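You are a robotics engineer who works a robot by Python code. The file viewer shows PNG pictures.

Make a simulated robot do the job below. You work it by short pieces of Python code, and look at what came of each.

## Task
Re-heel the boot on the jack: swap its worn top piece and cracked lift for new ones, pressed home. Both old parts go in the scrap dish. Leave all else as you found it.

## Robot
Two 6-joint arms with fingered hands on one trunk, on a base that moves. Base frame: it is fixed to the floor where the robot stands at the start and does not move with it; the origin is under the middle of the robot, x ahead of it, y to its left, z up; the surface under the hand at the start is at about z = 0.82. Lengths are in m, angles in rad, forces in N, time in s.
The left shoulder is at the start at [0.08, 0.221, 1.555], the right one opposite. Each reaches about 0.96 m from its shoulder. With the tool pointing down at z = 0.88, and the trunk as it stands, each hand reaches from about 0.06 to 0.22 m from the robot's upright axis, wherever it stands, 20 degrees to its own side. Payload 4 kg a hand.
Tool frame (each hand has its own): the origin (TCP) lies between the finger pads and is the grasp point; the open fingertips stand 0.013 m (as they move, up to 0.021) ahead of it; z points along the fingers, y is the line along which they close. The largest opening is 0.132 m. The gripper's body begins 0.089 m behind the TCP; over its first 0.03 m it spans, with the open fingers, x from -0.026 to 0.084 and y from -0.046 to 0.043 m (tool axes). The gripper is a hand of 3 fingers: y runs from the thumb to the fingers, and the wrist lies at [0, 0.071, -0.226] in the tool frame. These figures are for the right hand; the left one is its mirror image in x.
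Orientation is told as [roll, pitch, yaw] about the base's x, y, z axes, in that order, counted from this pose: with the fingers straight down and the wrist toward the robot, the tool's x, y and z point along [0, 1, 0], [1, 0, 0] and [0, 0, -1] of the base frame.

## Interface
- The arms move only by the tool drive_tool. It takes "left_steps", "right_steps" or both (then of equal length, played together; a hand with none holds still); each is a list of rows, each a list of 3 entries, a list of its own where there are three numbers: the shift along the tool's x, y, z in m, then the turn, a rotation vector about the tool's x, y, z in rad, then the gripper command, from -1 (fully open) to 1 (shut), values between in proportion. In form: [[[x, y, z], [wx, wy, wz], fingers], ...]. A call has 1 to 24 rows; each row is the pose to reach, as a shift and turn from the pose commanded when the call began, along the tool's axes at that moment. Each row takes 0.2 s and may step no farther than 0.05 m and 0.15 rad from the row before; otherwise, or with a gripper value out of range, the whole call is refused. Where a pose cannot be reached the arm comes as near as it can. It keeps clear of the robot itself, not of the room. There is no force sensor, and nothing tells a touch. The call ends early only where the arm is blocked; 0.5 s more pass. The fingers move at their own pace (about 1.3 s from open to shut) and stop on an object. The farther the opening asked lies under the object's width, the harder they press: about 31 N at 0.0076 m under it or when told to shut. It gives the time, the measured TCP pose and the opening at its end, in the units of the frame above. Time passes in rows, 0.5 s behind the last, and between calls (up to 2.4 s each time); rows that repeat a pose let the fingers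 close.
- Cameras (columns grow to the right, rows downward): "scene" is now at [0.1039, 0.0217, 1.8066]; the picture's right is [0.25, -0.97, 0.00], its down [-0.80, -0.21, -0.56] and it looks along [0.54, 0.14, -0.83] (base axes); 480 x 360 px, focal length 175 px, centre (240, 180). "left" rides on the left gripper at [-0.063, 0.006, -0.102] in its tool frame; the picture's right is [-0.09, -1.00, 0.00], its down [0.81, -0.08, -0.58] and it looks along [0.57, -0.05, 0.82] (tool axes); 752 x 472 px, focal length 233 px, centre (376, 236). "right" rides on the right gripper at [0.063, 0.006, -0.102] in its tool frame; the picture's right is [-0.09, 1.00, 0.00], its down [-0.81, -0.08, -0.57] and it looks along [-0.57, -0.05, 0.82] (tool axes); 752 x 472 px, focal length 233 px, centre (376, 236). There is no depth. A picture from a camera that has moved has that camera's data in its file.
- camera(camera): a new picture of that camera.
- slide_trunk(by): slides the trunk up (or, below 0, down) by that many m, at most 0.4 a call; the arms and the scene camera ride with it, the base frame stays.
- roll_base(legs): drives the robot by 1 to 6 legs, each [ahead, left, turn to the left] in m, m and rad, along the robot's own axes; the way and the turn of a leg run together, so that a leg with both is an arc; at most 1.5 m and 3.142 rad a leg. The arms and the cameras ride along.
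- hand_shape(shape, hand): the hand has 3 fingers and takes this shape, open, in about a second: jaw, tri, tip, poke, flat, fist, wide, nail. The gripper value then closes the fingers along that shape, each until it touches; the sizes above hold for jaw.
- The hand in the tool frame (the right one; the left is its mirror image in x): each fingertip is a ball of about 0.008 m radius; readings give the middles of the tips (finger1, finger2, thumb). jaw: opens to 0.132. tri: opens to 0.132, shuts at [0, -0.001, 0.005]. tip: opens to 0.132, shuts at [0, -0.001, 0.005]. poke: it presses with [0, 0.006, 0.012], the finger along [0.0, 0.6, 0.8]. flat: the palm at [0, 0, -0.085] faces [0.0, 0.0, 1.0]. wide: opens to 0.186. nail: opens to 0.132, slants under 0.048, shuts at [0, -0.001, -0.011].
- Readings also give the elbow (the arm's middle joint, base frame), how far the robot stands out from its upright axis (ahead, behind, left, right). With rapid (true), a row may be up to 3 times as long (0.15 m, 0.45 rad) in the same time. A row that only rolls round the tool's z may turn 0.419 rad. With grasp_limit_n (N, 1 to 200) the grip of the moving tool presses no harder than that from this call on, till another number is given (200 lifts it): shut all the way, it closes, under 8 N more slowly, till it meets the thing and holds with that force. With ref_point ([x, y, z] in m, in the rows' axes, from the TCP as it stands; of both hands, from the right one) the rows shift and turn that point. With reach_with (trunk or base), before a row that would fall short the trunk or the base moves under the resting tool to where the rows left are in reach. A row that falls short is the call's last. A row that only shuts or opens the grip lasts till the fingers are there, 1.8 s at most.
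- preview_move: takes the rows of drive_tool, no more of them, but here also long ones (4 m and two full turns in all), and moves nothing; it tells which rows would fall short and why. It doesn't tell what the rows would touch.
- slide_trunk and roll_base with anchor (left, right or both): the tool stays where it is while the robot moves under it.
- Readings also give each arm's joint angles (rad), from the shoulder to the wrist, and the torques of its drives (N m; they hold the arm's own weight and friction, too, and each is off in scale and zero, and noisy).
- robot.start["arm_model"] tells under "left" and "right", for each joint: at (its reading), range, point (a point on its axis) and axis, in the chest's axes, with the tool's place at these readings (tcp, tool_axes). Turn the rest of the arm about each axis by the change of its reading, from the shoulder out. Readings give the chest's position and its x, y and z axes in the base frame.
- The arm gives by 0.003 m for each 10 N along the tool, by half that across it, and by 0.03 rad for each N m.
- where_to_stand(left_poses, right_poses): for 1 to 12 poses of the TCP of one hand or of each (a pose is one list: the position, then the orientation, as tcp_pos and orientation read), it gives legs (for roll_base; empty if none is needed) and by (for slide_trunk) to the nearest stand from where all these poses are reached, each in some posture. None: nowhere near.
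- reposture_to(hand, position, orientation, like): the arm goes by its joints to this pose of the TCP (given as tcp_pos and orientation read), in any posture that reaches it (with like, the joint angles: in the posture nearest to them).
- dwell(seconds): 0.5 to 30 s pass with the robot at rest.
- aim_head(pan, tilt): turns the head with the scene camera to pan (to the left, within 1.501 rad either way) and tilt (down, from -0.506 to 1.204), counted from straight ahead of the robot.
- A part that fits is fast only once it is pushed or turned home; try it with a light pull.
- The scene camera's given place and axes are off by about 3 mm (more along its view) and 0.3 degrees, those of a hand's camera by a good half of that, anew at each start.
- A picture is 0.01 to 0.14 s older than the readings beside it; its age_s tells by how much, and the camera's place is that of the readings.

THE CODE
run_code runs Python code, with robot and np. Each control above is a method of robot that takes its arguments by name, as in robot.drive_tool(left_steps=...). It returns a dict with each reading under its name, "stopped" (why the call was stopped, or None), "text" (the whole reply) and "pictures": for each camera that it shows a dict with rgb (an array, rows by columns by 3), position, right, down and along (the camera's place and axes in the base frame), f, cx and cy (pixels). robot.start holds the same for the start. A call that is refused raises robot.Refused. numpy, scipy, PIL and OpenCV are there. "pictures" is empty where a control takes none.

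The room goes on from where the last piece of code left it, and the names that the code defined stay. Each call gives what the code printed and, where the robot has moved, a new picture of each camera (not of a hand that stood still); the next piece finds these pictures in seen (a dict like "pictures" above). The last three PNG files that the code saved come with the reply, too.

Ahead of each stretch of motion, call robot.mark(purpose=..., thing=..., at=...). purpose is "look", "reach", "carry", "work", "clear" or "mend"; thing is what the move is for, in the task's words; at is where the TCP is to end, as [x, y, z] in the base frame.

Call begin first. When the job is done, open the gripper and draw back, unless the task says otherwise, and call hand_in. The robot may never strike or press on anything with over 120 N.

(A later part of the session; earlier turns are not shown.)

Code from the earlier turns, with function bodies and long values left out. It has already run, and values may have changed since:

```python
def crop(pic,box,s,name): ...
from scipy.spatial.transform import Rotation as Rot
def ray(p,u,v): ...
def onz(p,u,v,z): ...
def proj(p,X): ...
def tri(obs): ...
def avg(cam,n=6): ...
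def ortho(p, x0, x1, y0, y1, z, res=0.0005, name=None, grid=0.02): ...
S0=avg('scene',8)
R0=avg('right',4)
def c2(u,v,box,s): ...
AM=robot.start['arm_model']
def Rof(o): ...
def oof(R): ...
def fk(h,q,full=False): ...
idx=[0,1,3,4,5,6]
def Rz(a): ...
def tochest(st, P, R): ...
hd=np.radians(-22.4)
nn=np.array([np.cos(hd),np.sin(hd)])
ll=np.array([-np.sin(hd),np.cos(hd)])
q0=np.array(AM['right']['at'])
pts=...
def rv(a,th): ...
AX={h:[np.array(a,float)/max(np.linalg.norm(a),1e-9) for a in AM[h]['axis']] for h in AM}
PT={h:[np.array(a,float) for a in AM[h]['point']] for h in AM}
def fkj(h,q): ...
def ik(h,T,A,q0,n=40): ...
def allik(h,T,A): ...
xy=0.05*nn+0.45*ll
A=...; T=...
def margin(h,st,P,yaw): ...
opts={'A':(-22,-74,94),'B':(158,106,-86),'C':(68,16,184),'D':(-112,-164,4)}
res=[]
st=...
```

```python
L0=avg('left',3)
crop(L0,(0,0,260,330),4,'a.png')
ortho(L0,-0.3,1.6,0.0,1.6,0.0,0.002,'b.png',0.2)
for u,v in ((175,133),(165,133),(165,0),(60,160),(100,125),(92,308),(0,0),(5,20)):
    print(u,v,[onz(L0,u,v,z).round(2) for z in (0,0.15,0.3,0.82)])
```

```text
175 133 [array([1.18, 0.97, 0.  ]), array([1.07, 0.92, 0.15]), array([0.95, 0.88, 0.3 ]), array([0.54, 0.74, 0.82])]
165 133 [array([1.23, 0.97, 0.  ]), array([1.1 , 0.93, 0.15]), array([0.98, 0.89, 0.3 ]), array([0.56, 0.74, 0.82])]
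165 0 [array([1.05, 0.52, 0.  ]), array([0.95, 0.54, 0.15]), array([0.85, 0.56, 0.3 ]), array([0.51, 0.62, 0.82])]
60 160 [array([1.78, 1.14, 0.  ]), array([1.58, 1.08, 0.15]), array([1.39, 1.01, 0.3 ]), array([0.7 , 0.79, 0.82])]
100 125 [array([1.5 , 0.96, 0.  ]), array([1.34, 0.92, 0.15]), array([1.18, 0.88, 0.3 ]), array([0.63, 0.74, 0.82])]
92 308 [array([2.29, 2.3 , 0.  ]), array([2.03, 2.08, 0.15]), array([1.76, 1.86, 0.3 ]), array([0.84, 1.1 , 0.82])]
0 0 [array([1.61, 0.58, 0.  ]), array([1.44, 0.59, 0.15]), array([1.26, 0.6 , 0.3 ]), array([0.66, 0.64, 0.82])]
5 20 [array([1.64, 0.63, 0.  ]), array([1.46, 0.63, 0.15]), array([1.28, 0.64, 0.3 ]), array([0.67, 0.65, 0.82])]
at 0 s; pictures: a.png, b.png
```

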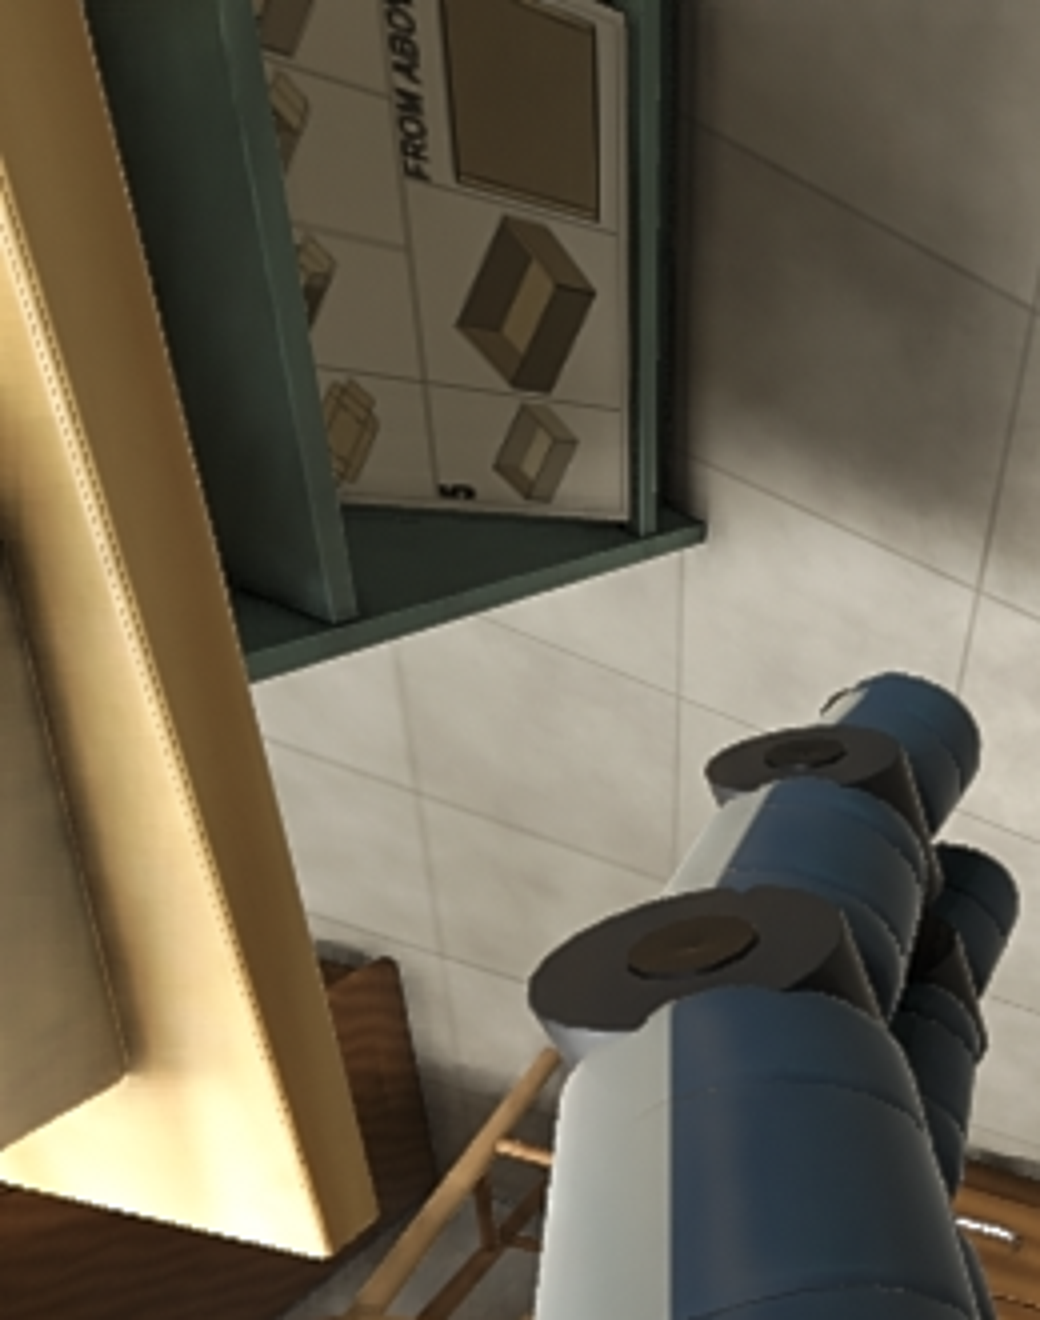

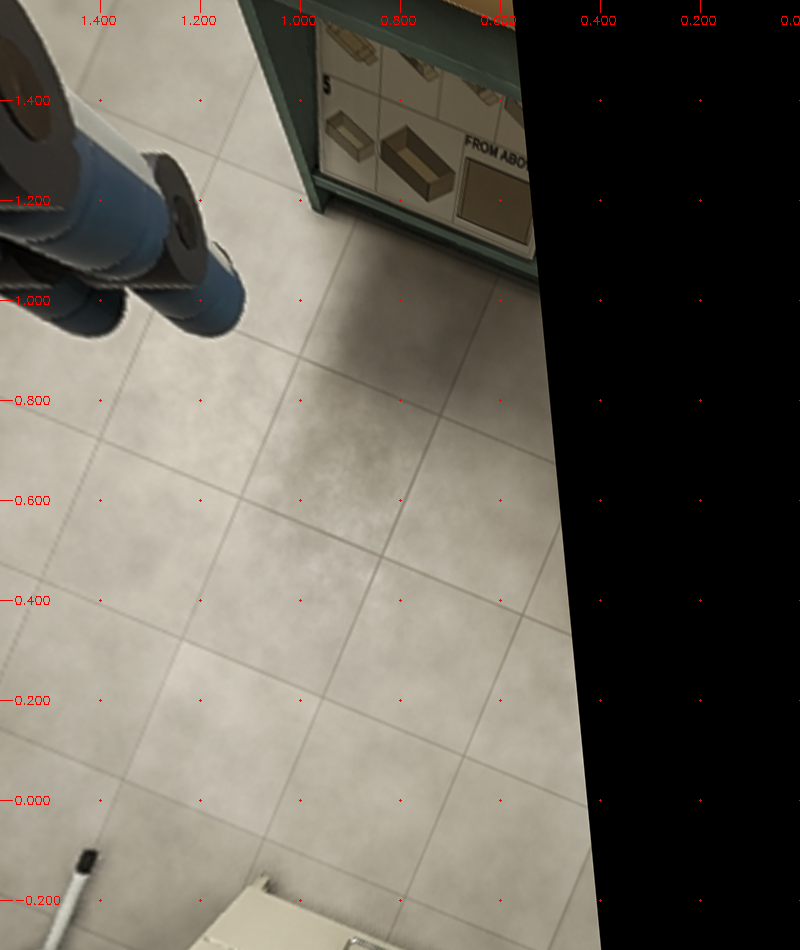

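```python
from scipy.spatial.transform import Slerp
from scipy.interpolate import PchipInterpolator
last=robot.start
def gcmd(g): return float(np.clip(1-2*g/0.132,-1,1))
CMD={'p':np.array(last['right_tcp_pos']),'R':Rof(last['right_orientation']),'g':-1.0,'yaw':0.0}
def sync(r):
    global last
    last=r
    CMD['p']=np.array(r['right_tcp_pos']); CMD['R']=Rof(r['right_orientation'])
    y=r['right_orientation'][2]; CMD['yaw']+= (y-CMD['yaw']+np.pi)%(2*np.pi)-np.pi
def plan(wps,vmax=0.04,wmax=0.135,n=None,ease=True):
    # wps: list of (pos,yaw_deg,gripcmd[,(roll,pitch)]) ; smooth through the waypoints
    o=oof(CMD['R']); 
    tilt0=Rot.from_matrix(CMD['R']@Rof([0,0,CMD['yaw']]).T).as_rotvec()
    K=[np.r_[CMD['p'],CMD['yaw'],tilt0,CMD['g']]]
    for w in wps:
        t=np.r_[w[3],0] if len(w)>3 else np.zeros(3)
        K.append(np.r_[w[0],np.radians(w[1]),t,w[2]])
    K=np.array(K); d=np.diff(K,axis=0)
    L=np.maximum(np.maximum(np.linalg.norm(d[:,:3],axis=1)/vmax,np.linalg.norm(d[:,3:7],axis=1)/wmax),0.3)
    s=np.r_[0,np.cumsum(L)]; f=PchipInterpolator(s,K,axis=0)
    N=n or int(np.ceil(s[-1]+(1.5 if ease else 0)))
    while True:
        u=np.arange(1,N+1)/N
        if ease and N>=3:
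            k=min(1.5/N,0.5); v=1/(1-k)
            u=np.where(u<k,v*u*u/(2*k),np.where(u>1-k,1-v*(1-u)**2/(2*k),v*(u-k/2)))
        Q=f(u*s[-1]); poses=[(q[:3],Rot.from_rotvec(q[4:7]).as_matrix()@Rof([0,0,q[3]]),float(np.clip(q[7],-1,1)),q[3]) for q in Q]
        pp=[(CMD['p'],CMD['R'])]+[p[:2] for p in poses]
        ok=all(np.linalg.norm(b[0]-a[0])<0.049 and Rot.from_matrix(a[1].T@b[1]).magnitude()<0.148 for a,b in zip(pp,pp[1:]))
        if ok: return poses
        N+=1
def rows(poses):
    return [[list(map(float,CMD['R'].T@(p[0]-CMD['p']))),list(map(float,Rot.from_matrix(CMD['R'].T@p[1]).as_rotvec())),p[2]] for p in poses]
def show(r):
    print('t',r['clock'],'stop',r['stopped'],'tcp',r['right_tcp_pos'],'ori',np.degrees(r['right_orientation']).round(2),'gap',r['right_finger_gap'])
    print('  err mm',((np.array(r['right_tcp_pos'])-CMD['p'])*1000).round(1),'tips',r['right_fingertips'])
    print('  q',r['right_joint angles'],'tq',r['right_joint torques'],'chest',r['chest position'])
def run(poses,**kw):
    global last
    for i in range(0,len(poses),24):
        ch=poses[i:i+24]
        r=robot.drive_tool(right_steps=rows(ch),**kw); last=r
        CMD.update(p=np.array(ch[-1][0]),R=ch[-1][1],g=ch[-1][2],yaw=ch[-1][3])
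        show(r)
        if r['stopped']: print(r['text']); break
    return r
def check(poses,st=None,q=None):
    if st is None:
        b=last['robot x, y, heading']; st=(b[0],b[1],b[2],last['chest position'][2])
    q=np.array(last['right_joint angles'] if q is None else q); out=[]
    for p in poses:
        T,A=tochest(st,p[0],p[1]); q,e=ik('right',T,A,q); out.append(np.r_[q[idx],e])
    return np.array(out)
ps=plan([((0.535,-0.01,0.995),-55,-0.8),((0.50,-0.115,1.08),-112,gcmd(0.095))])
print(len(ps)); print(check(ps).round(3))
print(robot.preview_move(right_steps=rows(ps))['text'])
# later paths from the planned stand
st=(0.229,0.285,0,1.555)
sv=dict(CMD)
CMD.update(p=np.array([0.445,-0.25,0.87]),R=Rof([0,0,np.radians(4)]),yaw=np.radians(4))
p2=plan([((0.60,-0.05,0.90),-50,0),((0.70,0.15,1.02),-95,0),((0.76,0.33,1.07),-112,0)])
print(check(p2,st,[1,.5,0,1,-.6,-1.5,-1.3]).round(2))
CMD.update(sv)
```

```text
16
[[-0.452  0.758  0.631  0.343 -2.007  0.545  0.   ]
 [-0.432  0.698  0.742  0.413 -2.007  0.672  0.003]
 [-0.41   0.638  0.852  0.482 -2.007  0.807  0.001]
 [-0.388  0.581  0.954  0.543 -1.994  0.938  0.   ]
 [-0.365  0.526  1.05   0.595 -1.968  1.064  0.   ]
 [-0.342  0.473  1.141  0.637 -1.934  1.185  0.   ]
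 [-0.318  0.421  1.227  0.669 -1.894  1.301  0.   ]
 [-0.295  0.371  1.31   0.692 -1.849  1.412  0.   ]
 [-0.271  0.322  1.394  0.705 -1.805  1.523  0.   ]
 [-0.246  0.276  1.483  0.71  -1.766  1.635  0.   ]
 [-0.22   0.232  1.573  0.707 -1.732  1.748  0.   ]
 [-0.193  0.191  1.664  0.696 -1.703  1.861  0.   ]
 [-0.166  0.155  1.753  0.676 -1.68   1.975  0.   ]
 [-0.137  0.124  1.84   0.649 -1.662  2.087  0.   ]
 [-0.11   0.1    1.916  0.618 -1.652  2.189  0.   ]
 [-0.1    0.092  1.943  0.606 -1.649  2.226  0.   ]]
every row is in reach
right fingertips at the last pose, as now bent (base frame): [[0.482, -0.188, 1.075], [0.46, -0.18, 1.075], [0.527, -0.046, 1.076]]
[[ 0.96  0.01  1.43 -0.59 -1.82 -1.02  0.  ]
 [ 0.89  0.01  1.43 -0.51 -1.92 -0.85  0.  ]
 [ 0.82  0.01  1.44 -0.4  -2.01 -0.65  0.01]
 [ 0.74  0.01  1.45 -0.28 -2.01 -0.43  0.03]
 [ 0.67  0.01  1.47 -0.13 -2.01 -0.2   0.05]
 [ 0.6   0.    1.49  0.02 -2.01  0.04  0.07]
 [ 0.54 -0.    1.52  0.18 -2.01  0.29  0.06]
 [ 0.47 -0.01  1.54  0.32 -2.01  0.52  0.05]
 [ 0.39 -0.01  1.58  0.46 -2.01  0.76  0.04]
 [ 0.32 -0.02  1.64  0.57 -2.01  1.    0.02]
 [ 0.25 -0.03  1.71  0.65 -1.99  1.23  0.  ]
 [ 0.17 -0.02  1.77  0.7  -1.91  1.45  0.  ]
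 [ 0.08 -0.01  1.82  0.72 -1.83  1.64  0.  ]
 [-0.01  0.01  1.85  0.71 -1.75  1.81  0.  ]
 [-0.1   0.04  1.85  0.68 -1.67  1.96  0.  ]
 [-0.18  0.08  1.84  0.63 -1.6   2.09  0.  ]
 [-0.27  0.13  1.81  0.58 -1.54  2.22  0.  ]
 [-0.35  0.19  1.76  0.53 -1.48  2.33  0.  ]
 [-0.41  0.24  1.71  0.48 -1.44  2.42  0.  ]
 [-0.44  0.26  1.69  0.46 -1.42  2.45  0.  ]]
at 0 s; pictures: scene
```

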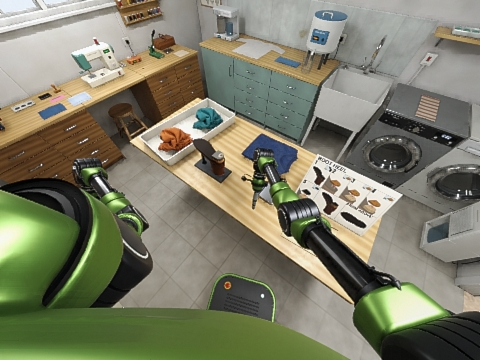

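```python
ps=plan([((0.545,-0.02,0.995),-55,-0.8),((0.535,-0.125,1.08),-112,gcmd(0.095))])
robot.mark(purpose='reach',thing='worn top piece',at=[0.535,-0.125,1.08])
r=run(ps)
R1=avg('right',3); S1=avg('scene',3)
ortho(R1,0.36,0.66,-0.45,-0.12,0.835,0.0003,'a.png',0.02)
crop(S1,(240,145,410,280),7,'b.png')
```

```text
t 1.2 stop None tcp [0.5639, 0.0487, 0.9842] ori [-0.23  0.23 -5.96] gap 0.131
  err mm [ 28.9 173.7 -95.8] tips [[0.012, 0.0739, 0.0046], [-0.0124, 0.0741, 0.0048], [-0.0002, -0.0735, 0.004]]
  q [-0.44, 0.726, 0.0, 0.696, 0.379, -2.018, 0.606] tq [0.09, 21.17, 2.21, 5.48, 0.22, -0.28, -0.11] chest [0.0041, 0.0039, 1.5553]
at 1 s; pictures: scene, right, a.png, b.png
```

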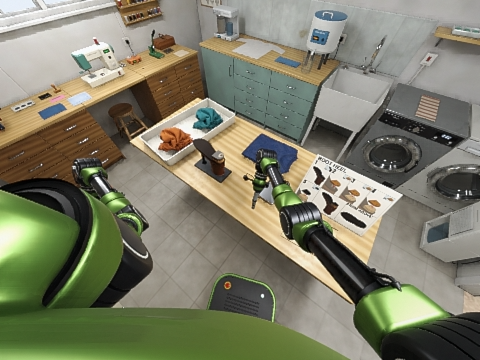

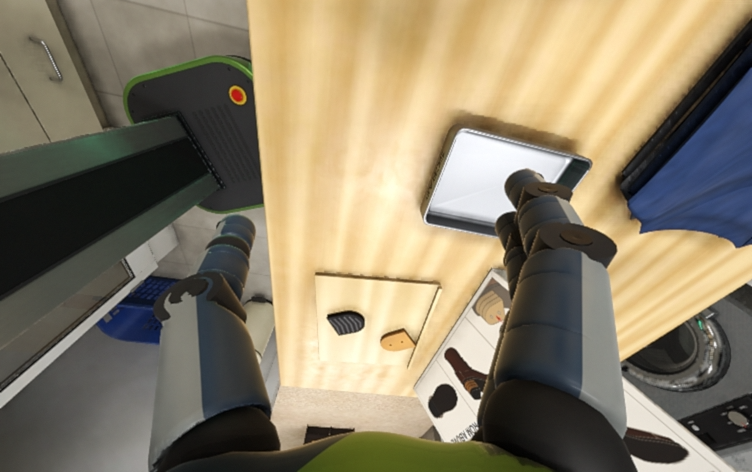

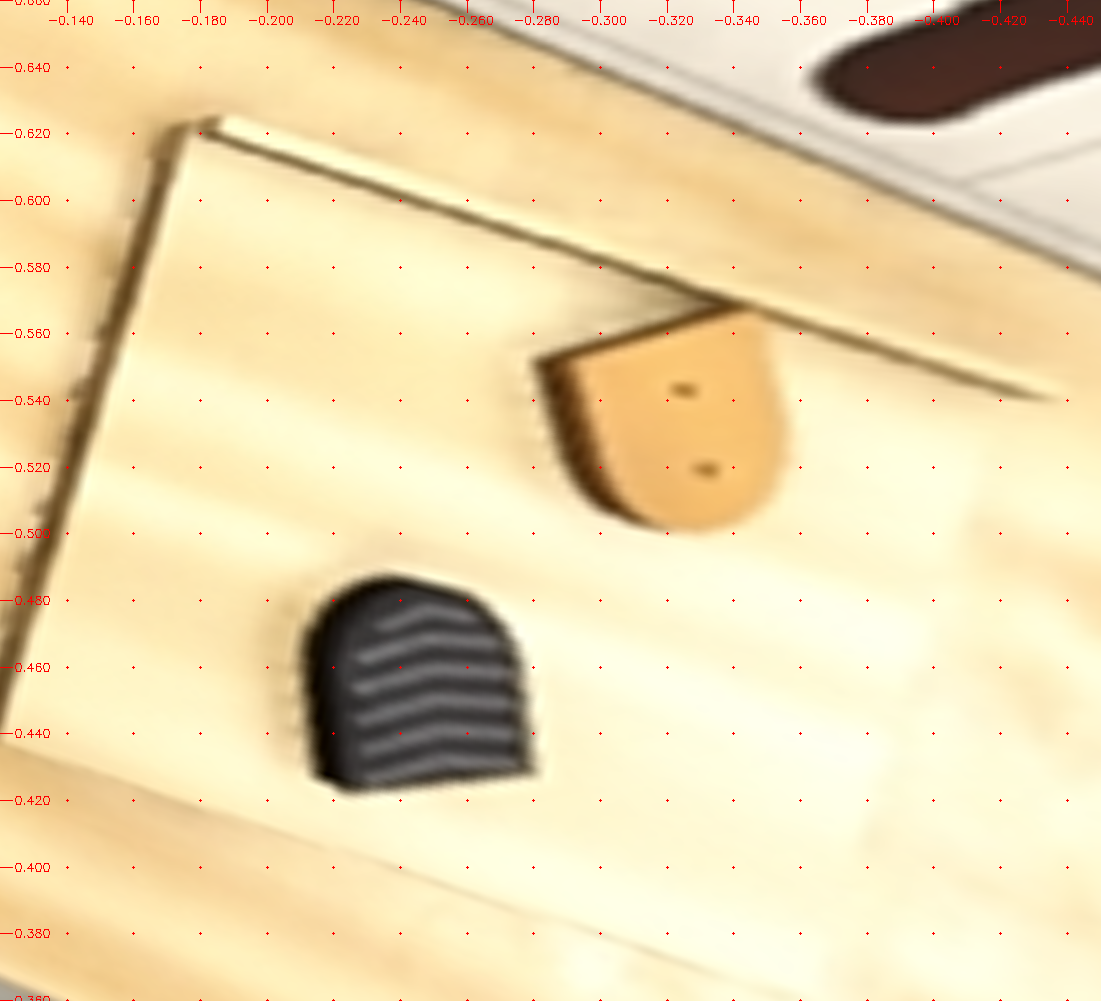

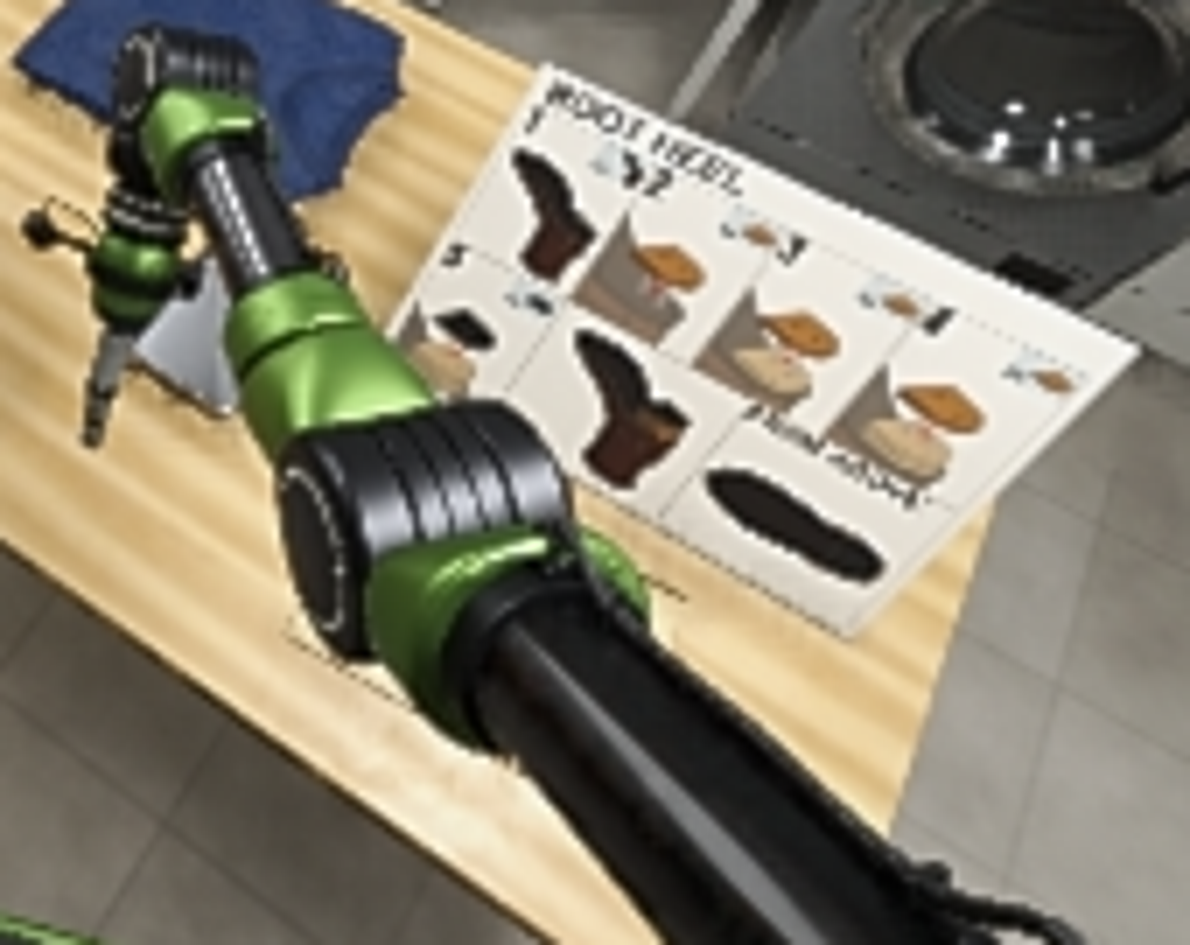

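```python
print(r['text'][:900]); print([k for k in r.keys()])
CMD['yaw']=0.0; sync(r); CMD['g']=-0.98
ps=plan([((0.555,0.02,0.985),-45,-0.85),((0.535,-0.125,1.08),-112,gcmd(0.095))])
print(check(ps).round(3))
print(robot.preview_move(right_steps=rows(ps))['text'])
```

```text
clock: 1.2
left_tcp_pos: [0.3006, 0.723, 1.0212]
left_orientation: [0.0, 0.0, 0.0]
left_finger_gap: 0.1318
left_shape: jaw
left_fingertips: [[-0.012, 0.0736, 0.0055], [0.0118, 0.0736, 0.0051], [-0.0001, -0.0751, 0.0042]]
left_joint angles: [1.047, 0.565, 0.0, 1.089, -0.646, -1.965, -1.208]
left_joint torques: [-1.45, 19.39, 1.15, 6.85, -0.64, -0.31, -0.01]
left_elbow: [0.1983, 0.4214, 1.2588]
right_tcp_pos: [0.5639, 0.0487, 0.9842]
right_orientation: [-0.004, 0.004, -0.104]
right_finger_gap: 0.131
right_shape: jaw
right_fingertips: [[0.012, 0.0739, 0.0046], [-0.0124, 0.0741, 0.0048], [-0.0002, -0.0735, 0.004]]
right_joint angles: [-0.44, 0.726, 0.0, 0.696, 0.379, -2.018, 0.606]
right_joint torques: [0.09, 21.17, 2.21, 5.48, 0.22, -0.28, -0.11]
right_elbow: [0.333, -0.1034, 1.2997]
right hand out of reach, approached as far as the arm can: row 2 (row 2: joint 5 at its end (1 is at the sho
['stopped', 'text', 'clock', 'left_tcp_pos', 'left_orientation', 'left_finger_gap', 'left_shape', 'left_fingertips', 'left_joint angles', 'left_joint torques', 'left_elbow', 'right_tcp_pos', 'right_orientation', 'right_finger_gap', 'right_shape', 'right_fingertips', 'right_joint angles', 'right_joint torques', 'right_elbow', 'right hand out of reach, approached as far as the arm can', "right joints allow a turn about the tool's z of", 'trunk travel left (down, up)', 'robot x, y, heading', 'stands out', 'chest position', 'chest axes', 'head pan, tilt', 'pictures']
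[[-0.436  0.737  0.663  0.396 -1.988  0.637  0.   ]
 [-0.422  0.696  0.739  0.457 -1.977  0.753  0.   ]
 [-0.405  0.649  0.823  0.517 -1.957  0.876  0.   ]
 [-0.387  0.602  0.906  0.569 -1.93   0.995  0.   ]
 [-0.368  0.556  0.984  0.613 -1.895  1.11   0.   ]
 [-0.349  0.511  1.059  0.647 -1.855  1.22   0.   ]
 [-0.329  0.467  1.136  0.673 -1.814  1.329  0.   ]
 [-0.307  0.421  1.22   0.692 -1.777  1.437  0.   ]
 [-0.282  0.377  1.307  0.702 -1.744  1.545  0.   ]
 [-0.255  0.335  1.396  0.705 -1.716  1.653  0.   ]
 [-0.225  0.295  1.485  0.701 -1.691  1.759  0.   ]
 [-0.193  0.259  1.573  0.69  -1.672  1.863  0.   ]
 [-0.158  0.228  1.658  0.673 -1.657  1.966  0.   ]
 [-0.12   0.202  1.739  0.65  -1.649  2.067  0.   ]
 [-0.083  0.183  1.81   0.626 -1.646  2.157  0.   ]
 [-0.069  0.177  1.835  0.616 -1.646  2.189  0.   ]]
every row is in reach
right fingertips at the last pose, as now bent (base frame): [[0.515, -0.2, 1.076], [0.493, -0.191, 1.076], [0.56, -0.058, 1.078]]
at 1 s; pictures: scene
```

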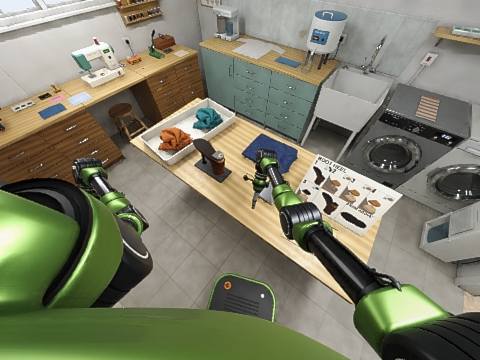

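```python
def run(poses,**kw):
    global last
    for i in range(0,len(poses),24):
        ch=poses[i:i+24]
        pv=robot.preview_move(right_steps=rows(ch))['text']
        if 'every row is in reach' not in pv: print('NOT RUN',pv); return None
        r=robot.drive_tool(right_steps=rows(ch),**kw); last=r
        CMD.update(p=np.array(ch[-1][0]),R=ch[-1][1],g=ch[-1][2],yaw=ch[-1][3])
        show(r)
        odd=[k for k in r if k not in robot.start]
        if odd: print({k:r[k] for k in odd})
        if r['stopped'] or any('reach' in k for k in odd): print(r['text']); break
    return r
r=run(ps)
R2=avg('right',3); S2=avg('scene',3)
ortho(R2,0.36,0.66,-0.45,-0.12,0.835,0.0003,'a.png',0.02)
crop(S2,(240,145,410,280),7,'b.png')
```

```text
t 5.6 stop None tcp [0.5322, -0.1269, 1.0815] ori [   0.11    0.4  -112.01] gap 0.0952
  err mm [-2.8 -1.9  1.5] tips [[0.0117, 0.056, 0.0052], [-0.0131, 0.0561, 0.0051], [0.0005, -0.0561, 0.0041]]
  q [-0.061, 0.166, 0.0, 1.859, 0.628, -1.649, 2.189] tq [-0.02, 12.45, 2.24, 6.05, 0.47, 0.44, -0.05] chest [0.0026, 0.0031, 1.5554]
{"right joints allow a turn about the tool's z of": [0.698, -0.524]}
at 6 s; pictures: scene, right, a.png, b.png
```

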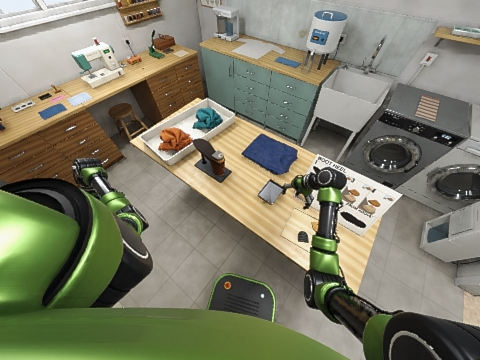

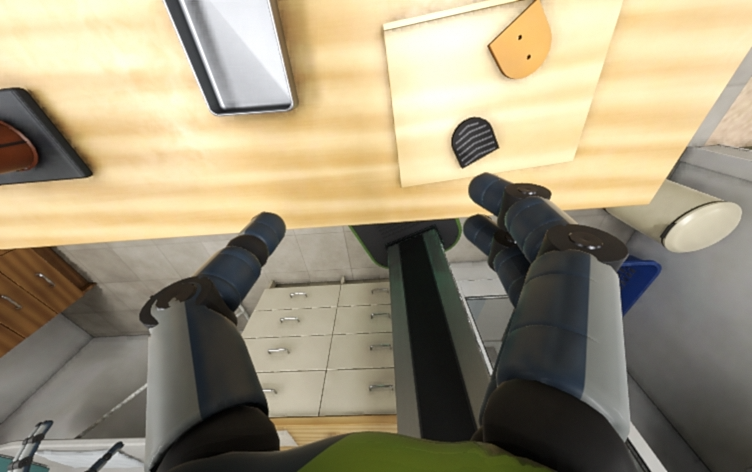

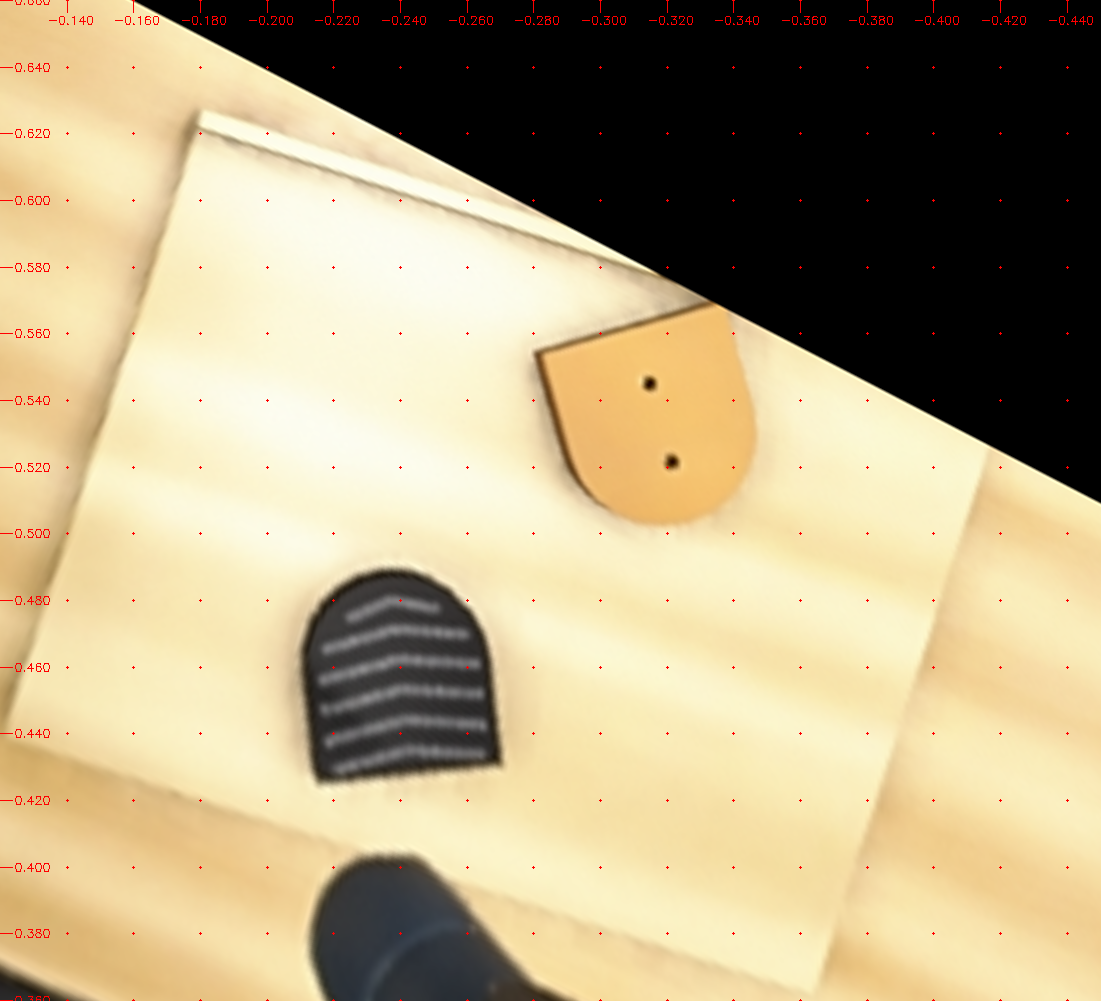

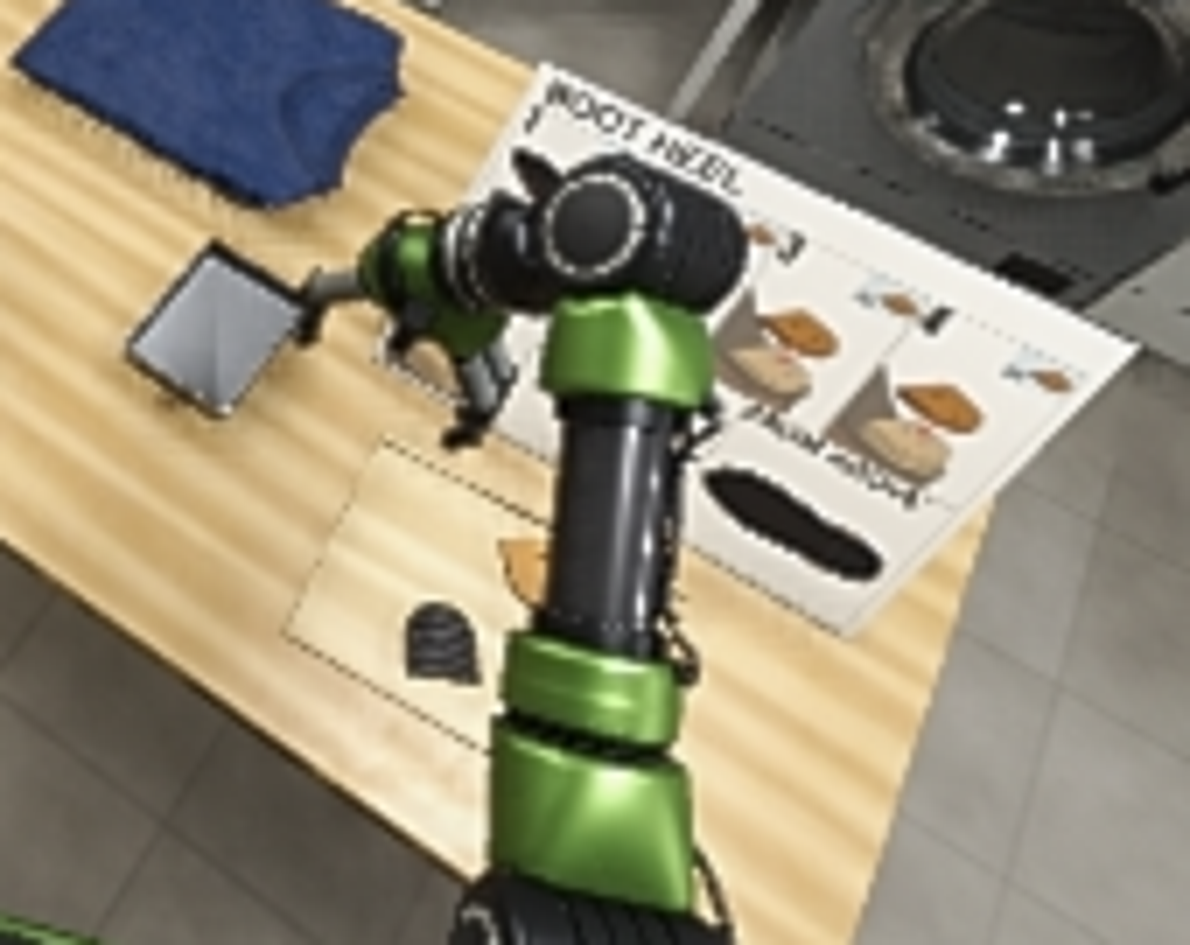

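```python
robot.mark(purpose='reach',thing='worn top piece',at=[0.724,0.173,1.08])
r=robot.roll_base(legs=[[0.192,0.30,0.0]])
sync(r); show(r); print(r['robot x, y, heading'], r['left_tcp_pos'])
R3=avg('right',4); S3=avg('scene',4)
uv=proj(R3,[0.76,0.325,1.01]); print(uv)
crop(R3,(int(uv[0])-100,max(0,int(uv[1])-80),int(uv[0])+100,max(0,int(uv[1])-80)+160),6,'a.png')
uv=proj(S3,[0.76,0.325,1.01]); print(uv)
crop(S3,(int(uv[0])-45,int(uv[1])-35,int(uv[0])+35,int(uv[1])+45),12,'b.png')
```

```text
t 8.5 stop None tcp [0.7262, 0.1742, 1.0802] ori [   0.06    0.11 -112.19] gap 0.0952
  err mm [0. 0. 0.] tips [[0.0117, 0.056, 0.0052], [-0.0131, 0.0561, 0.0051], [0.0005, -0.0561, 0.0041]]
  q [-0.063, 0.166, 0.0, 1.861, 0.625, -1.653, 2.19] tq [0.11, 12.22, 2.68, 6.27, 0.46, 0.4, -0.11] chest [0.1975, 0.3052, 1.5544]
[0.192, 0.2991, -0.0] [0.4966, 1.0242, 1.0207]
[204.0695 218.5357]
[261.4936 194.4298]
at 8 s; pictures: scene, right, left, a.png, b.png
```

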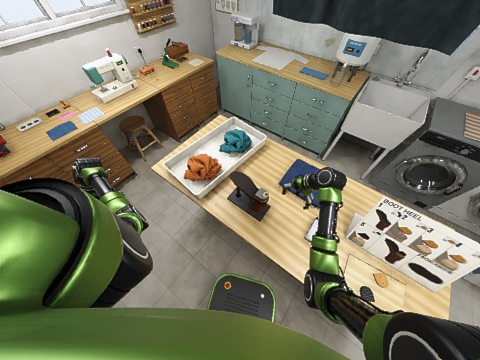

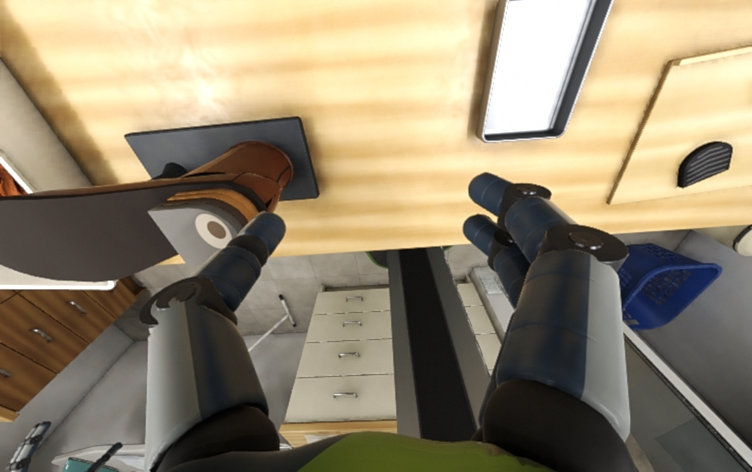

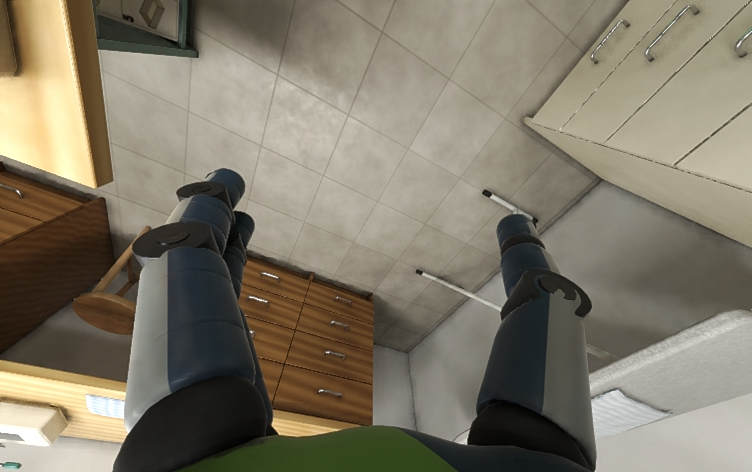

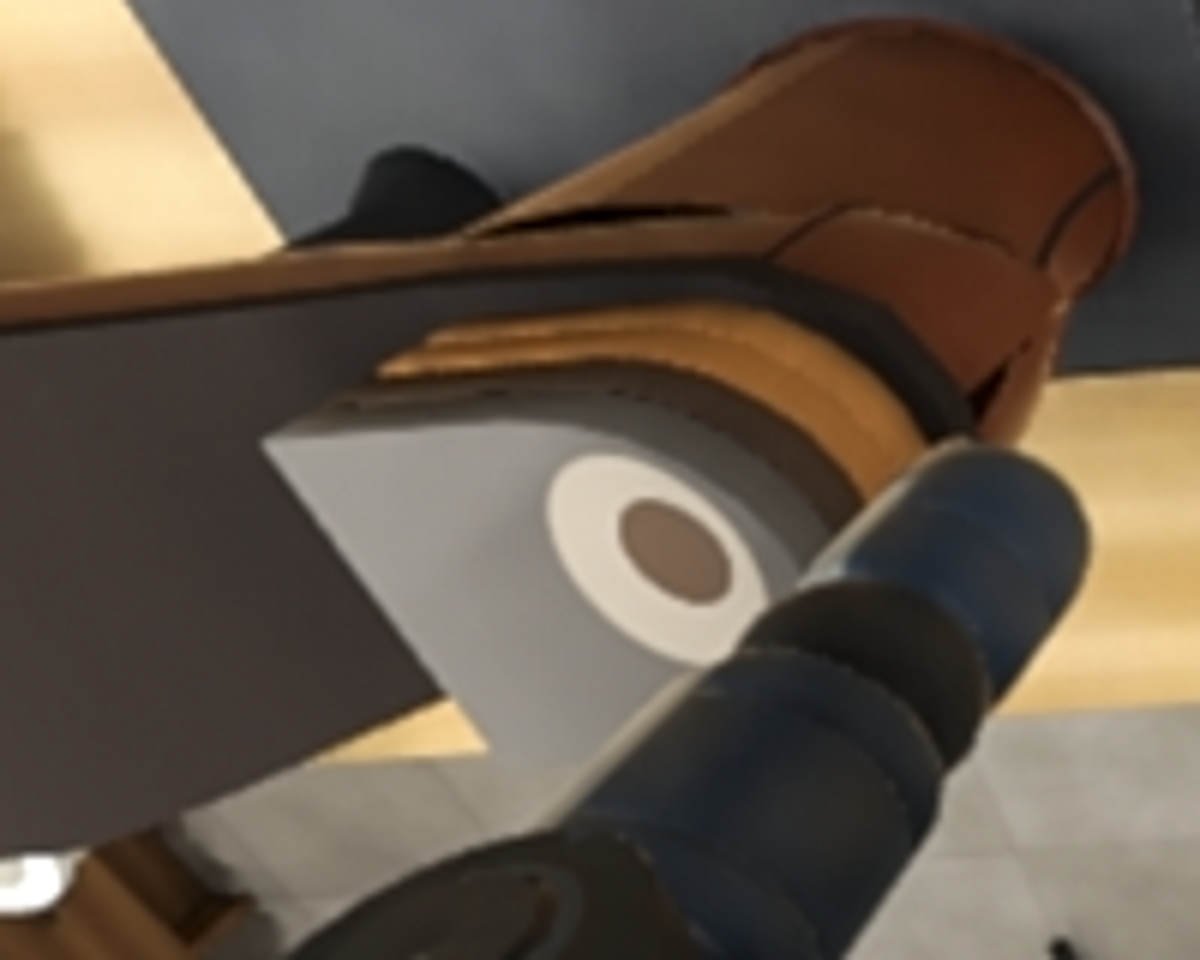

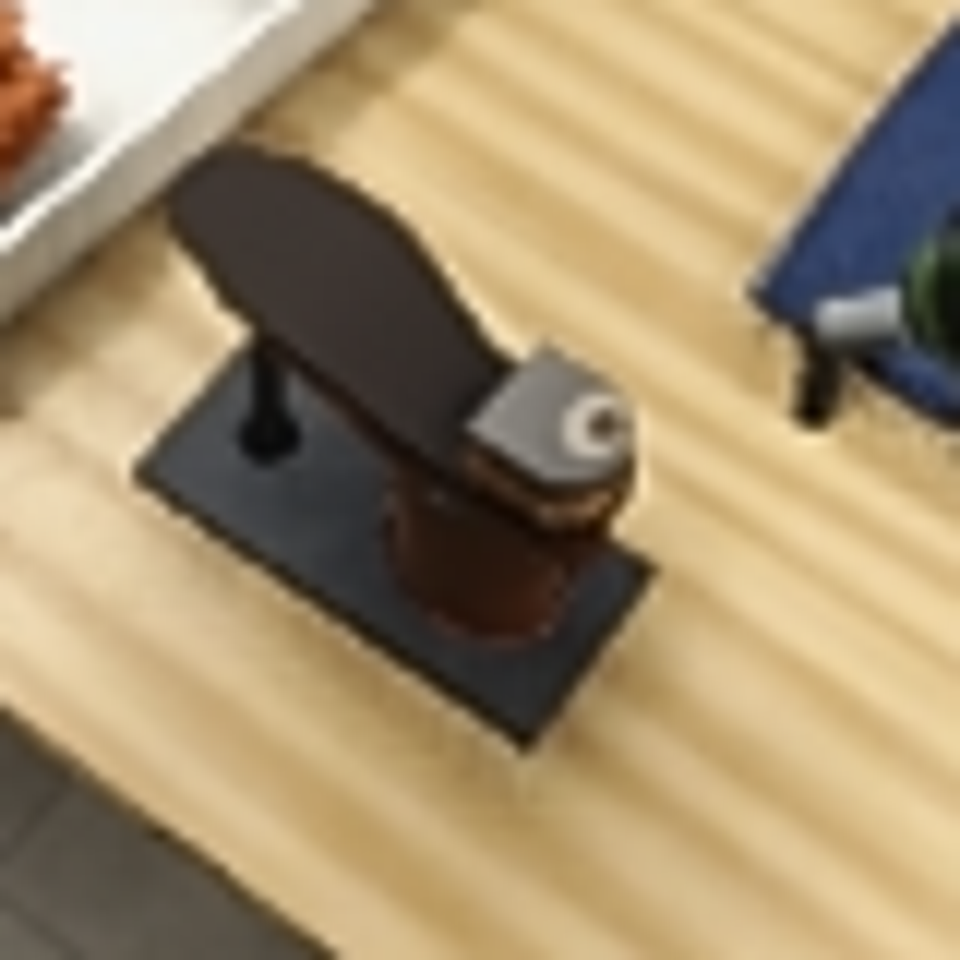

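```python
bR=(104,138); bS=(216,159)
cR=lambda u,v:(bR[0]+u/6,bR[1]+v/6); cS=lambda u,v:(bS[0]+u/12,bS[1]+v/12); c0=lambda u,v:(180+u/16,128+v/16)
print('far corner',tri([(R3,*cR(263,440)),(S3,*cS(548,343)),(S0,*c0(618,360))]))
print('near corner',tri([(R3,*cR(505,775)),(S3,*cS(466,427)),(S0,*c0(508,440))]))
print('spot',tri([(R3,*cR(676,551)),(S3,*cS(606,424)),(S0,*c0(658,436))]))
print('jack c',tri([(R3,299.5,117),(S3,*cS(655,570)),(S0,*c0(832,700))]))
print('jack c',tri([(R3,125,135),(R2,22,88)]),tri([(R3,299.5,117),(R2,22,88)]))
```

```text
far corner (array([0.7863, 0.3311, 1.0338]), [array([ 0.768, -0.302]), array([0.0706, 0.0266]), array([-0.1188, -0.0961])])
near corner (array([0.7364, 0.3564, 1.0335]), [array([-2.7665,  0.1983]), array([0.1527, 0.1541]), array([-0.0305,  0.1602])])
spot (array([0.7521, 0.3015, 1.0345]), [array([-2.1062,  0.7976]), array([-0.1908,  0.0565]), array([0.3053, 0.1347])])
jack c (array([0.7879, 0.256 , 0.8436]), [array([ 0.0557, -0.6164]), array([0.1761, 0.108 ]), array([-0.2452, -0.0579])])
jack c (array([1.0275, 0.8652, 0.3851]), [array([  8.3885, -17.1362]), array([-8.9142, 17.2736])]) (array([0.7875, 0.2606, 0.831 ]), [array([ 0.0121, -0.0602]), array([0.0044, 0.0311])])
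at 8 s; pictures: none, as the robot has not moved
```

```python
robot.mark(purpose='reach',thing='worn top piece',at=[0.752,0.316,1.068])
r=run(plan([((0.752,0.316,1.068),-113,gcmd(0.088))],vmax=0.035))
R4=avg('right',4)
uv=proj(R4,[0.752,0.316,1.03]); print(uv)
b4=(int(uv[0])-100,max(0,int(uv[1])-80))
crop(R4,(b4[0],b4[1],b4[0]+200,b4[1]+160),6,'a.png'); print(b4)
ortho(R4,0.70,0.81,0.26,0.38,1.034,0.000125,'b.png',0.01)
ortho(R3,0.70,0.81,0.26,0.38,1.034,0.000125,'c.png',0.01)
```

```text
t 10.2 stop None tcp [0.7491, 0.3149, 1.0685] ori [   0.      0.   -112.59] gap 0.0882
  err mm [-2.9 -1.1  0.5] tips [[0.0122, 0.0524, 0.005], [-0.0123, 0.0519, 0.0042], [0.0, -0.0532, 0.0042]]
  q [-0.361, 0.295, 0.0, 1.646, 0.494, -1.435, 2.386] tq [-0.53, 15.8, 2.52, 6.32, 0.39, 0.71, -0.05] chest [0.1958, 0.3038, 1.5554]
{"right joints allow a turn about the tool's z of": [0.524, -1.047]}
[373.5346 190.6205]
(273, 110)
at 10 s; pictures: scene, right, a.png, b.png, c.png
```

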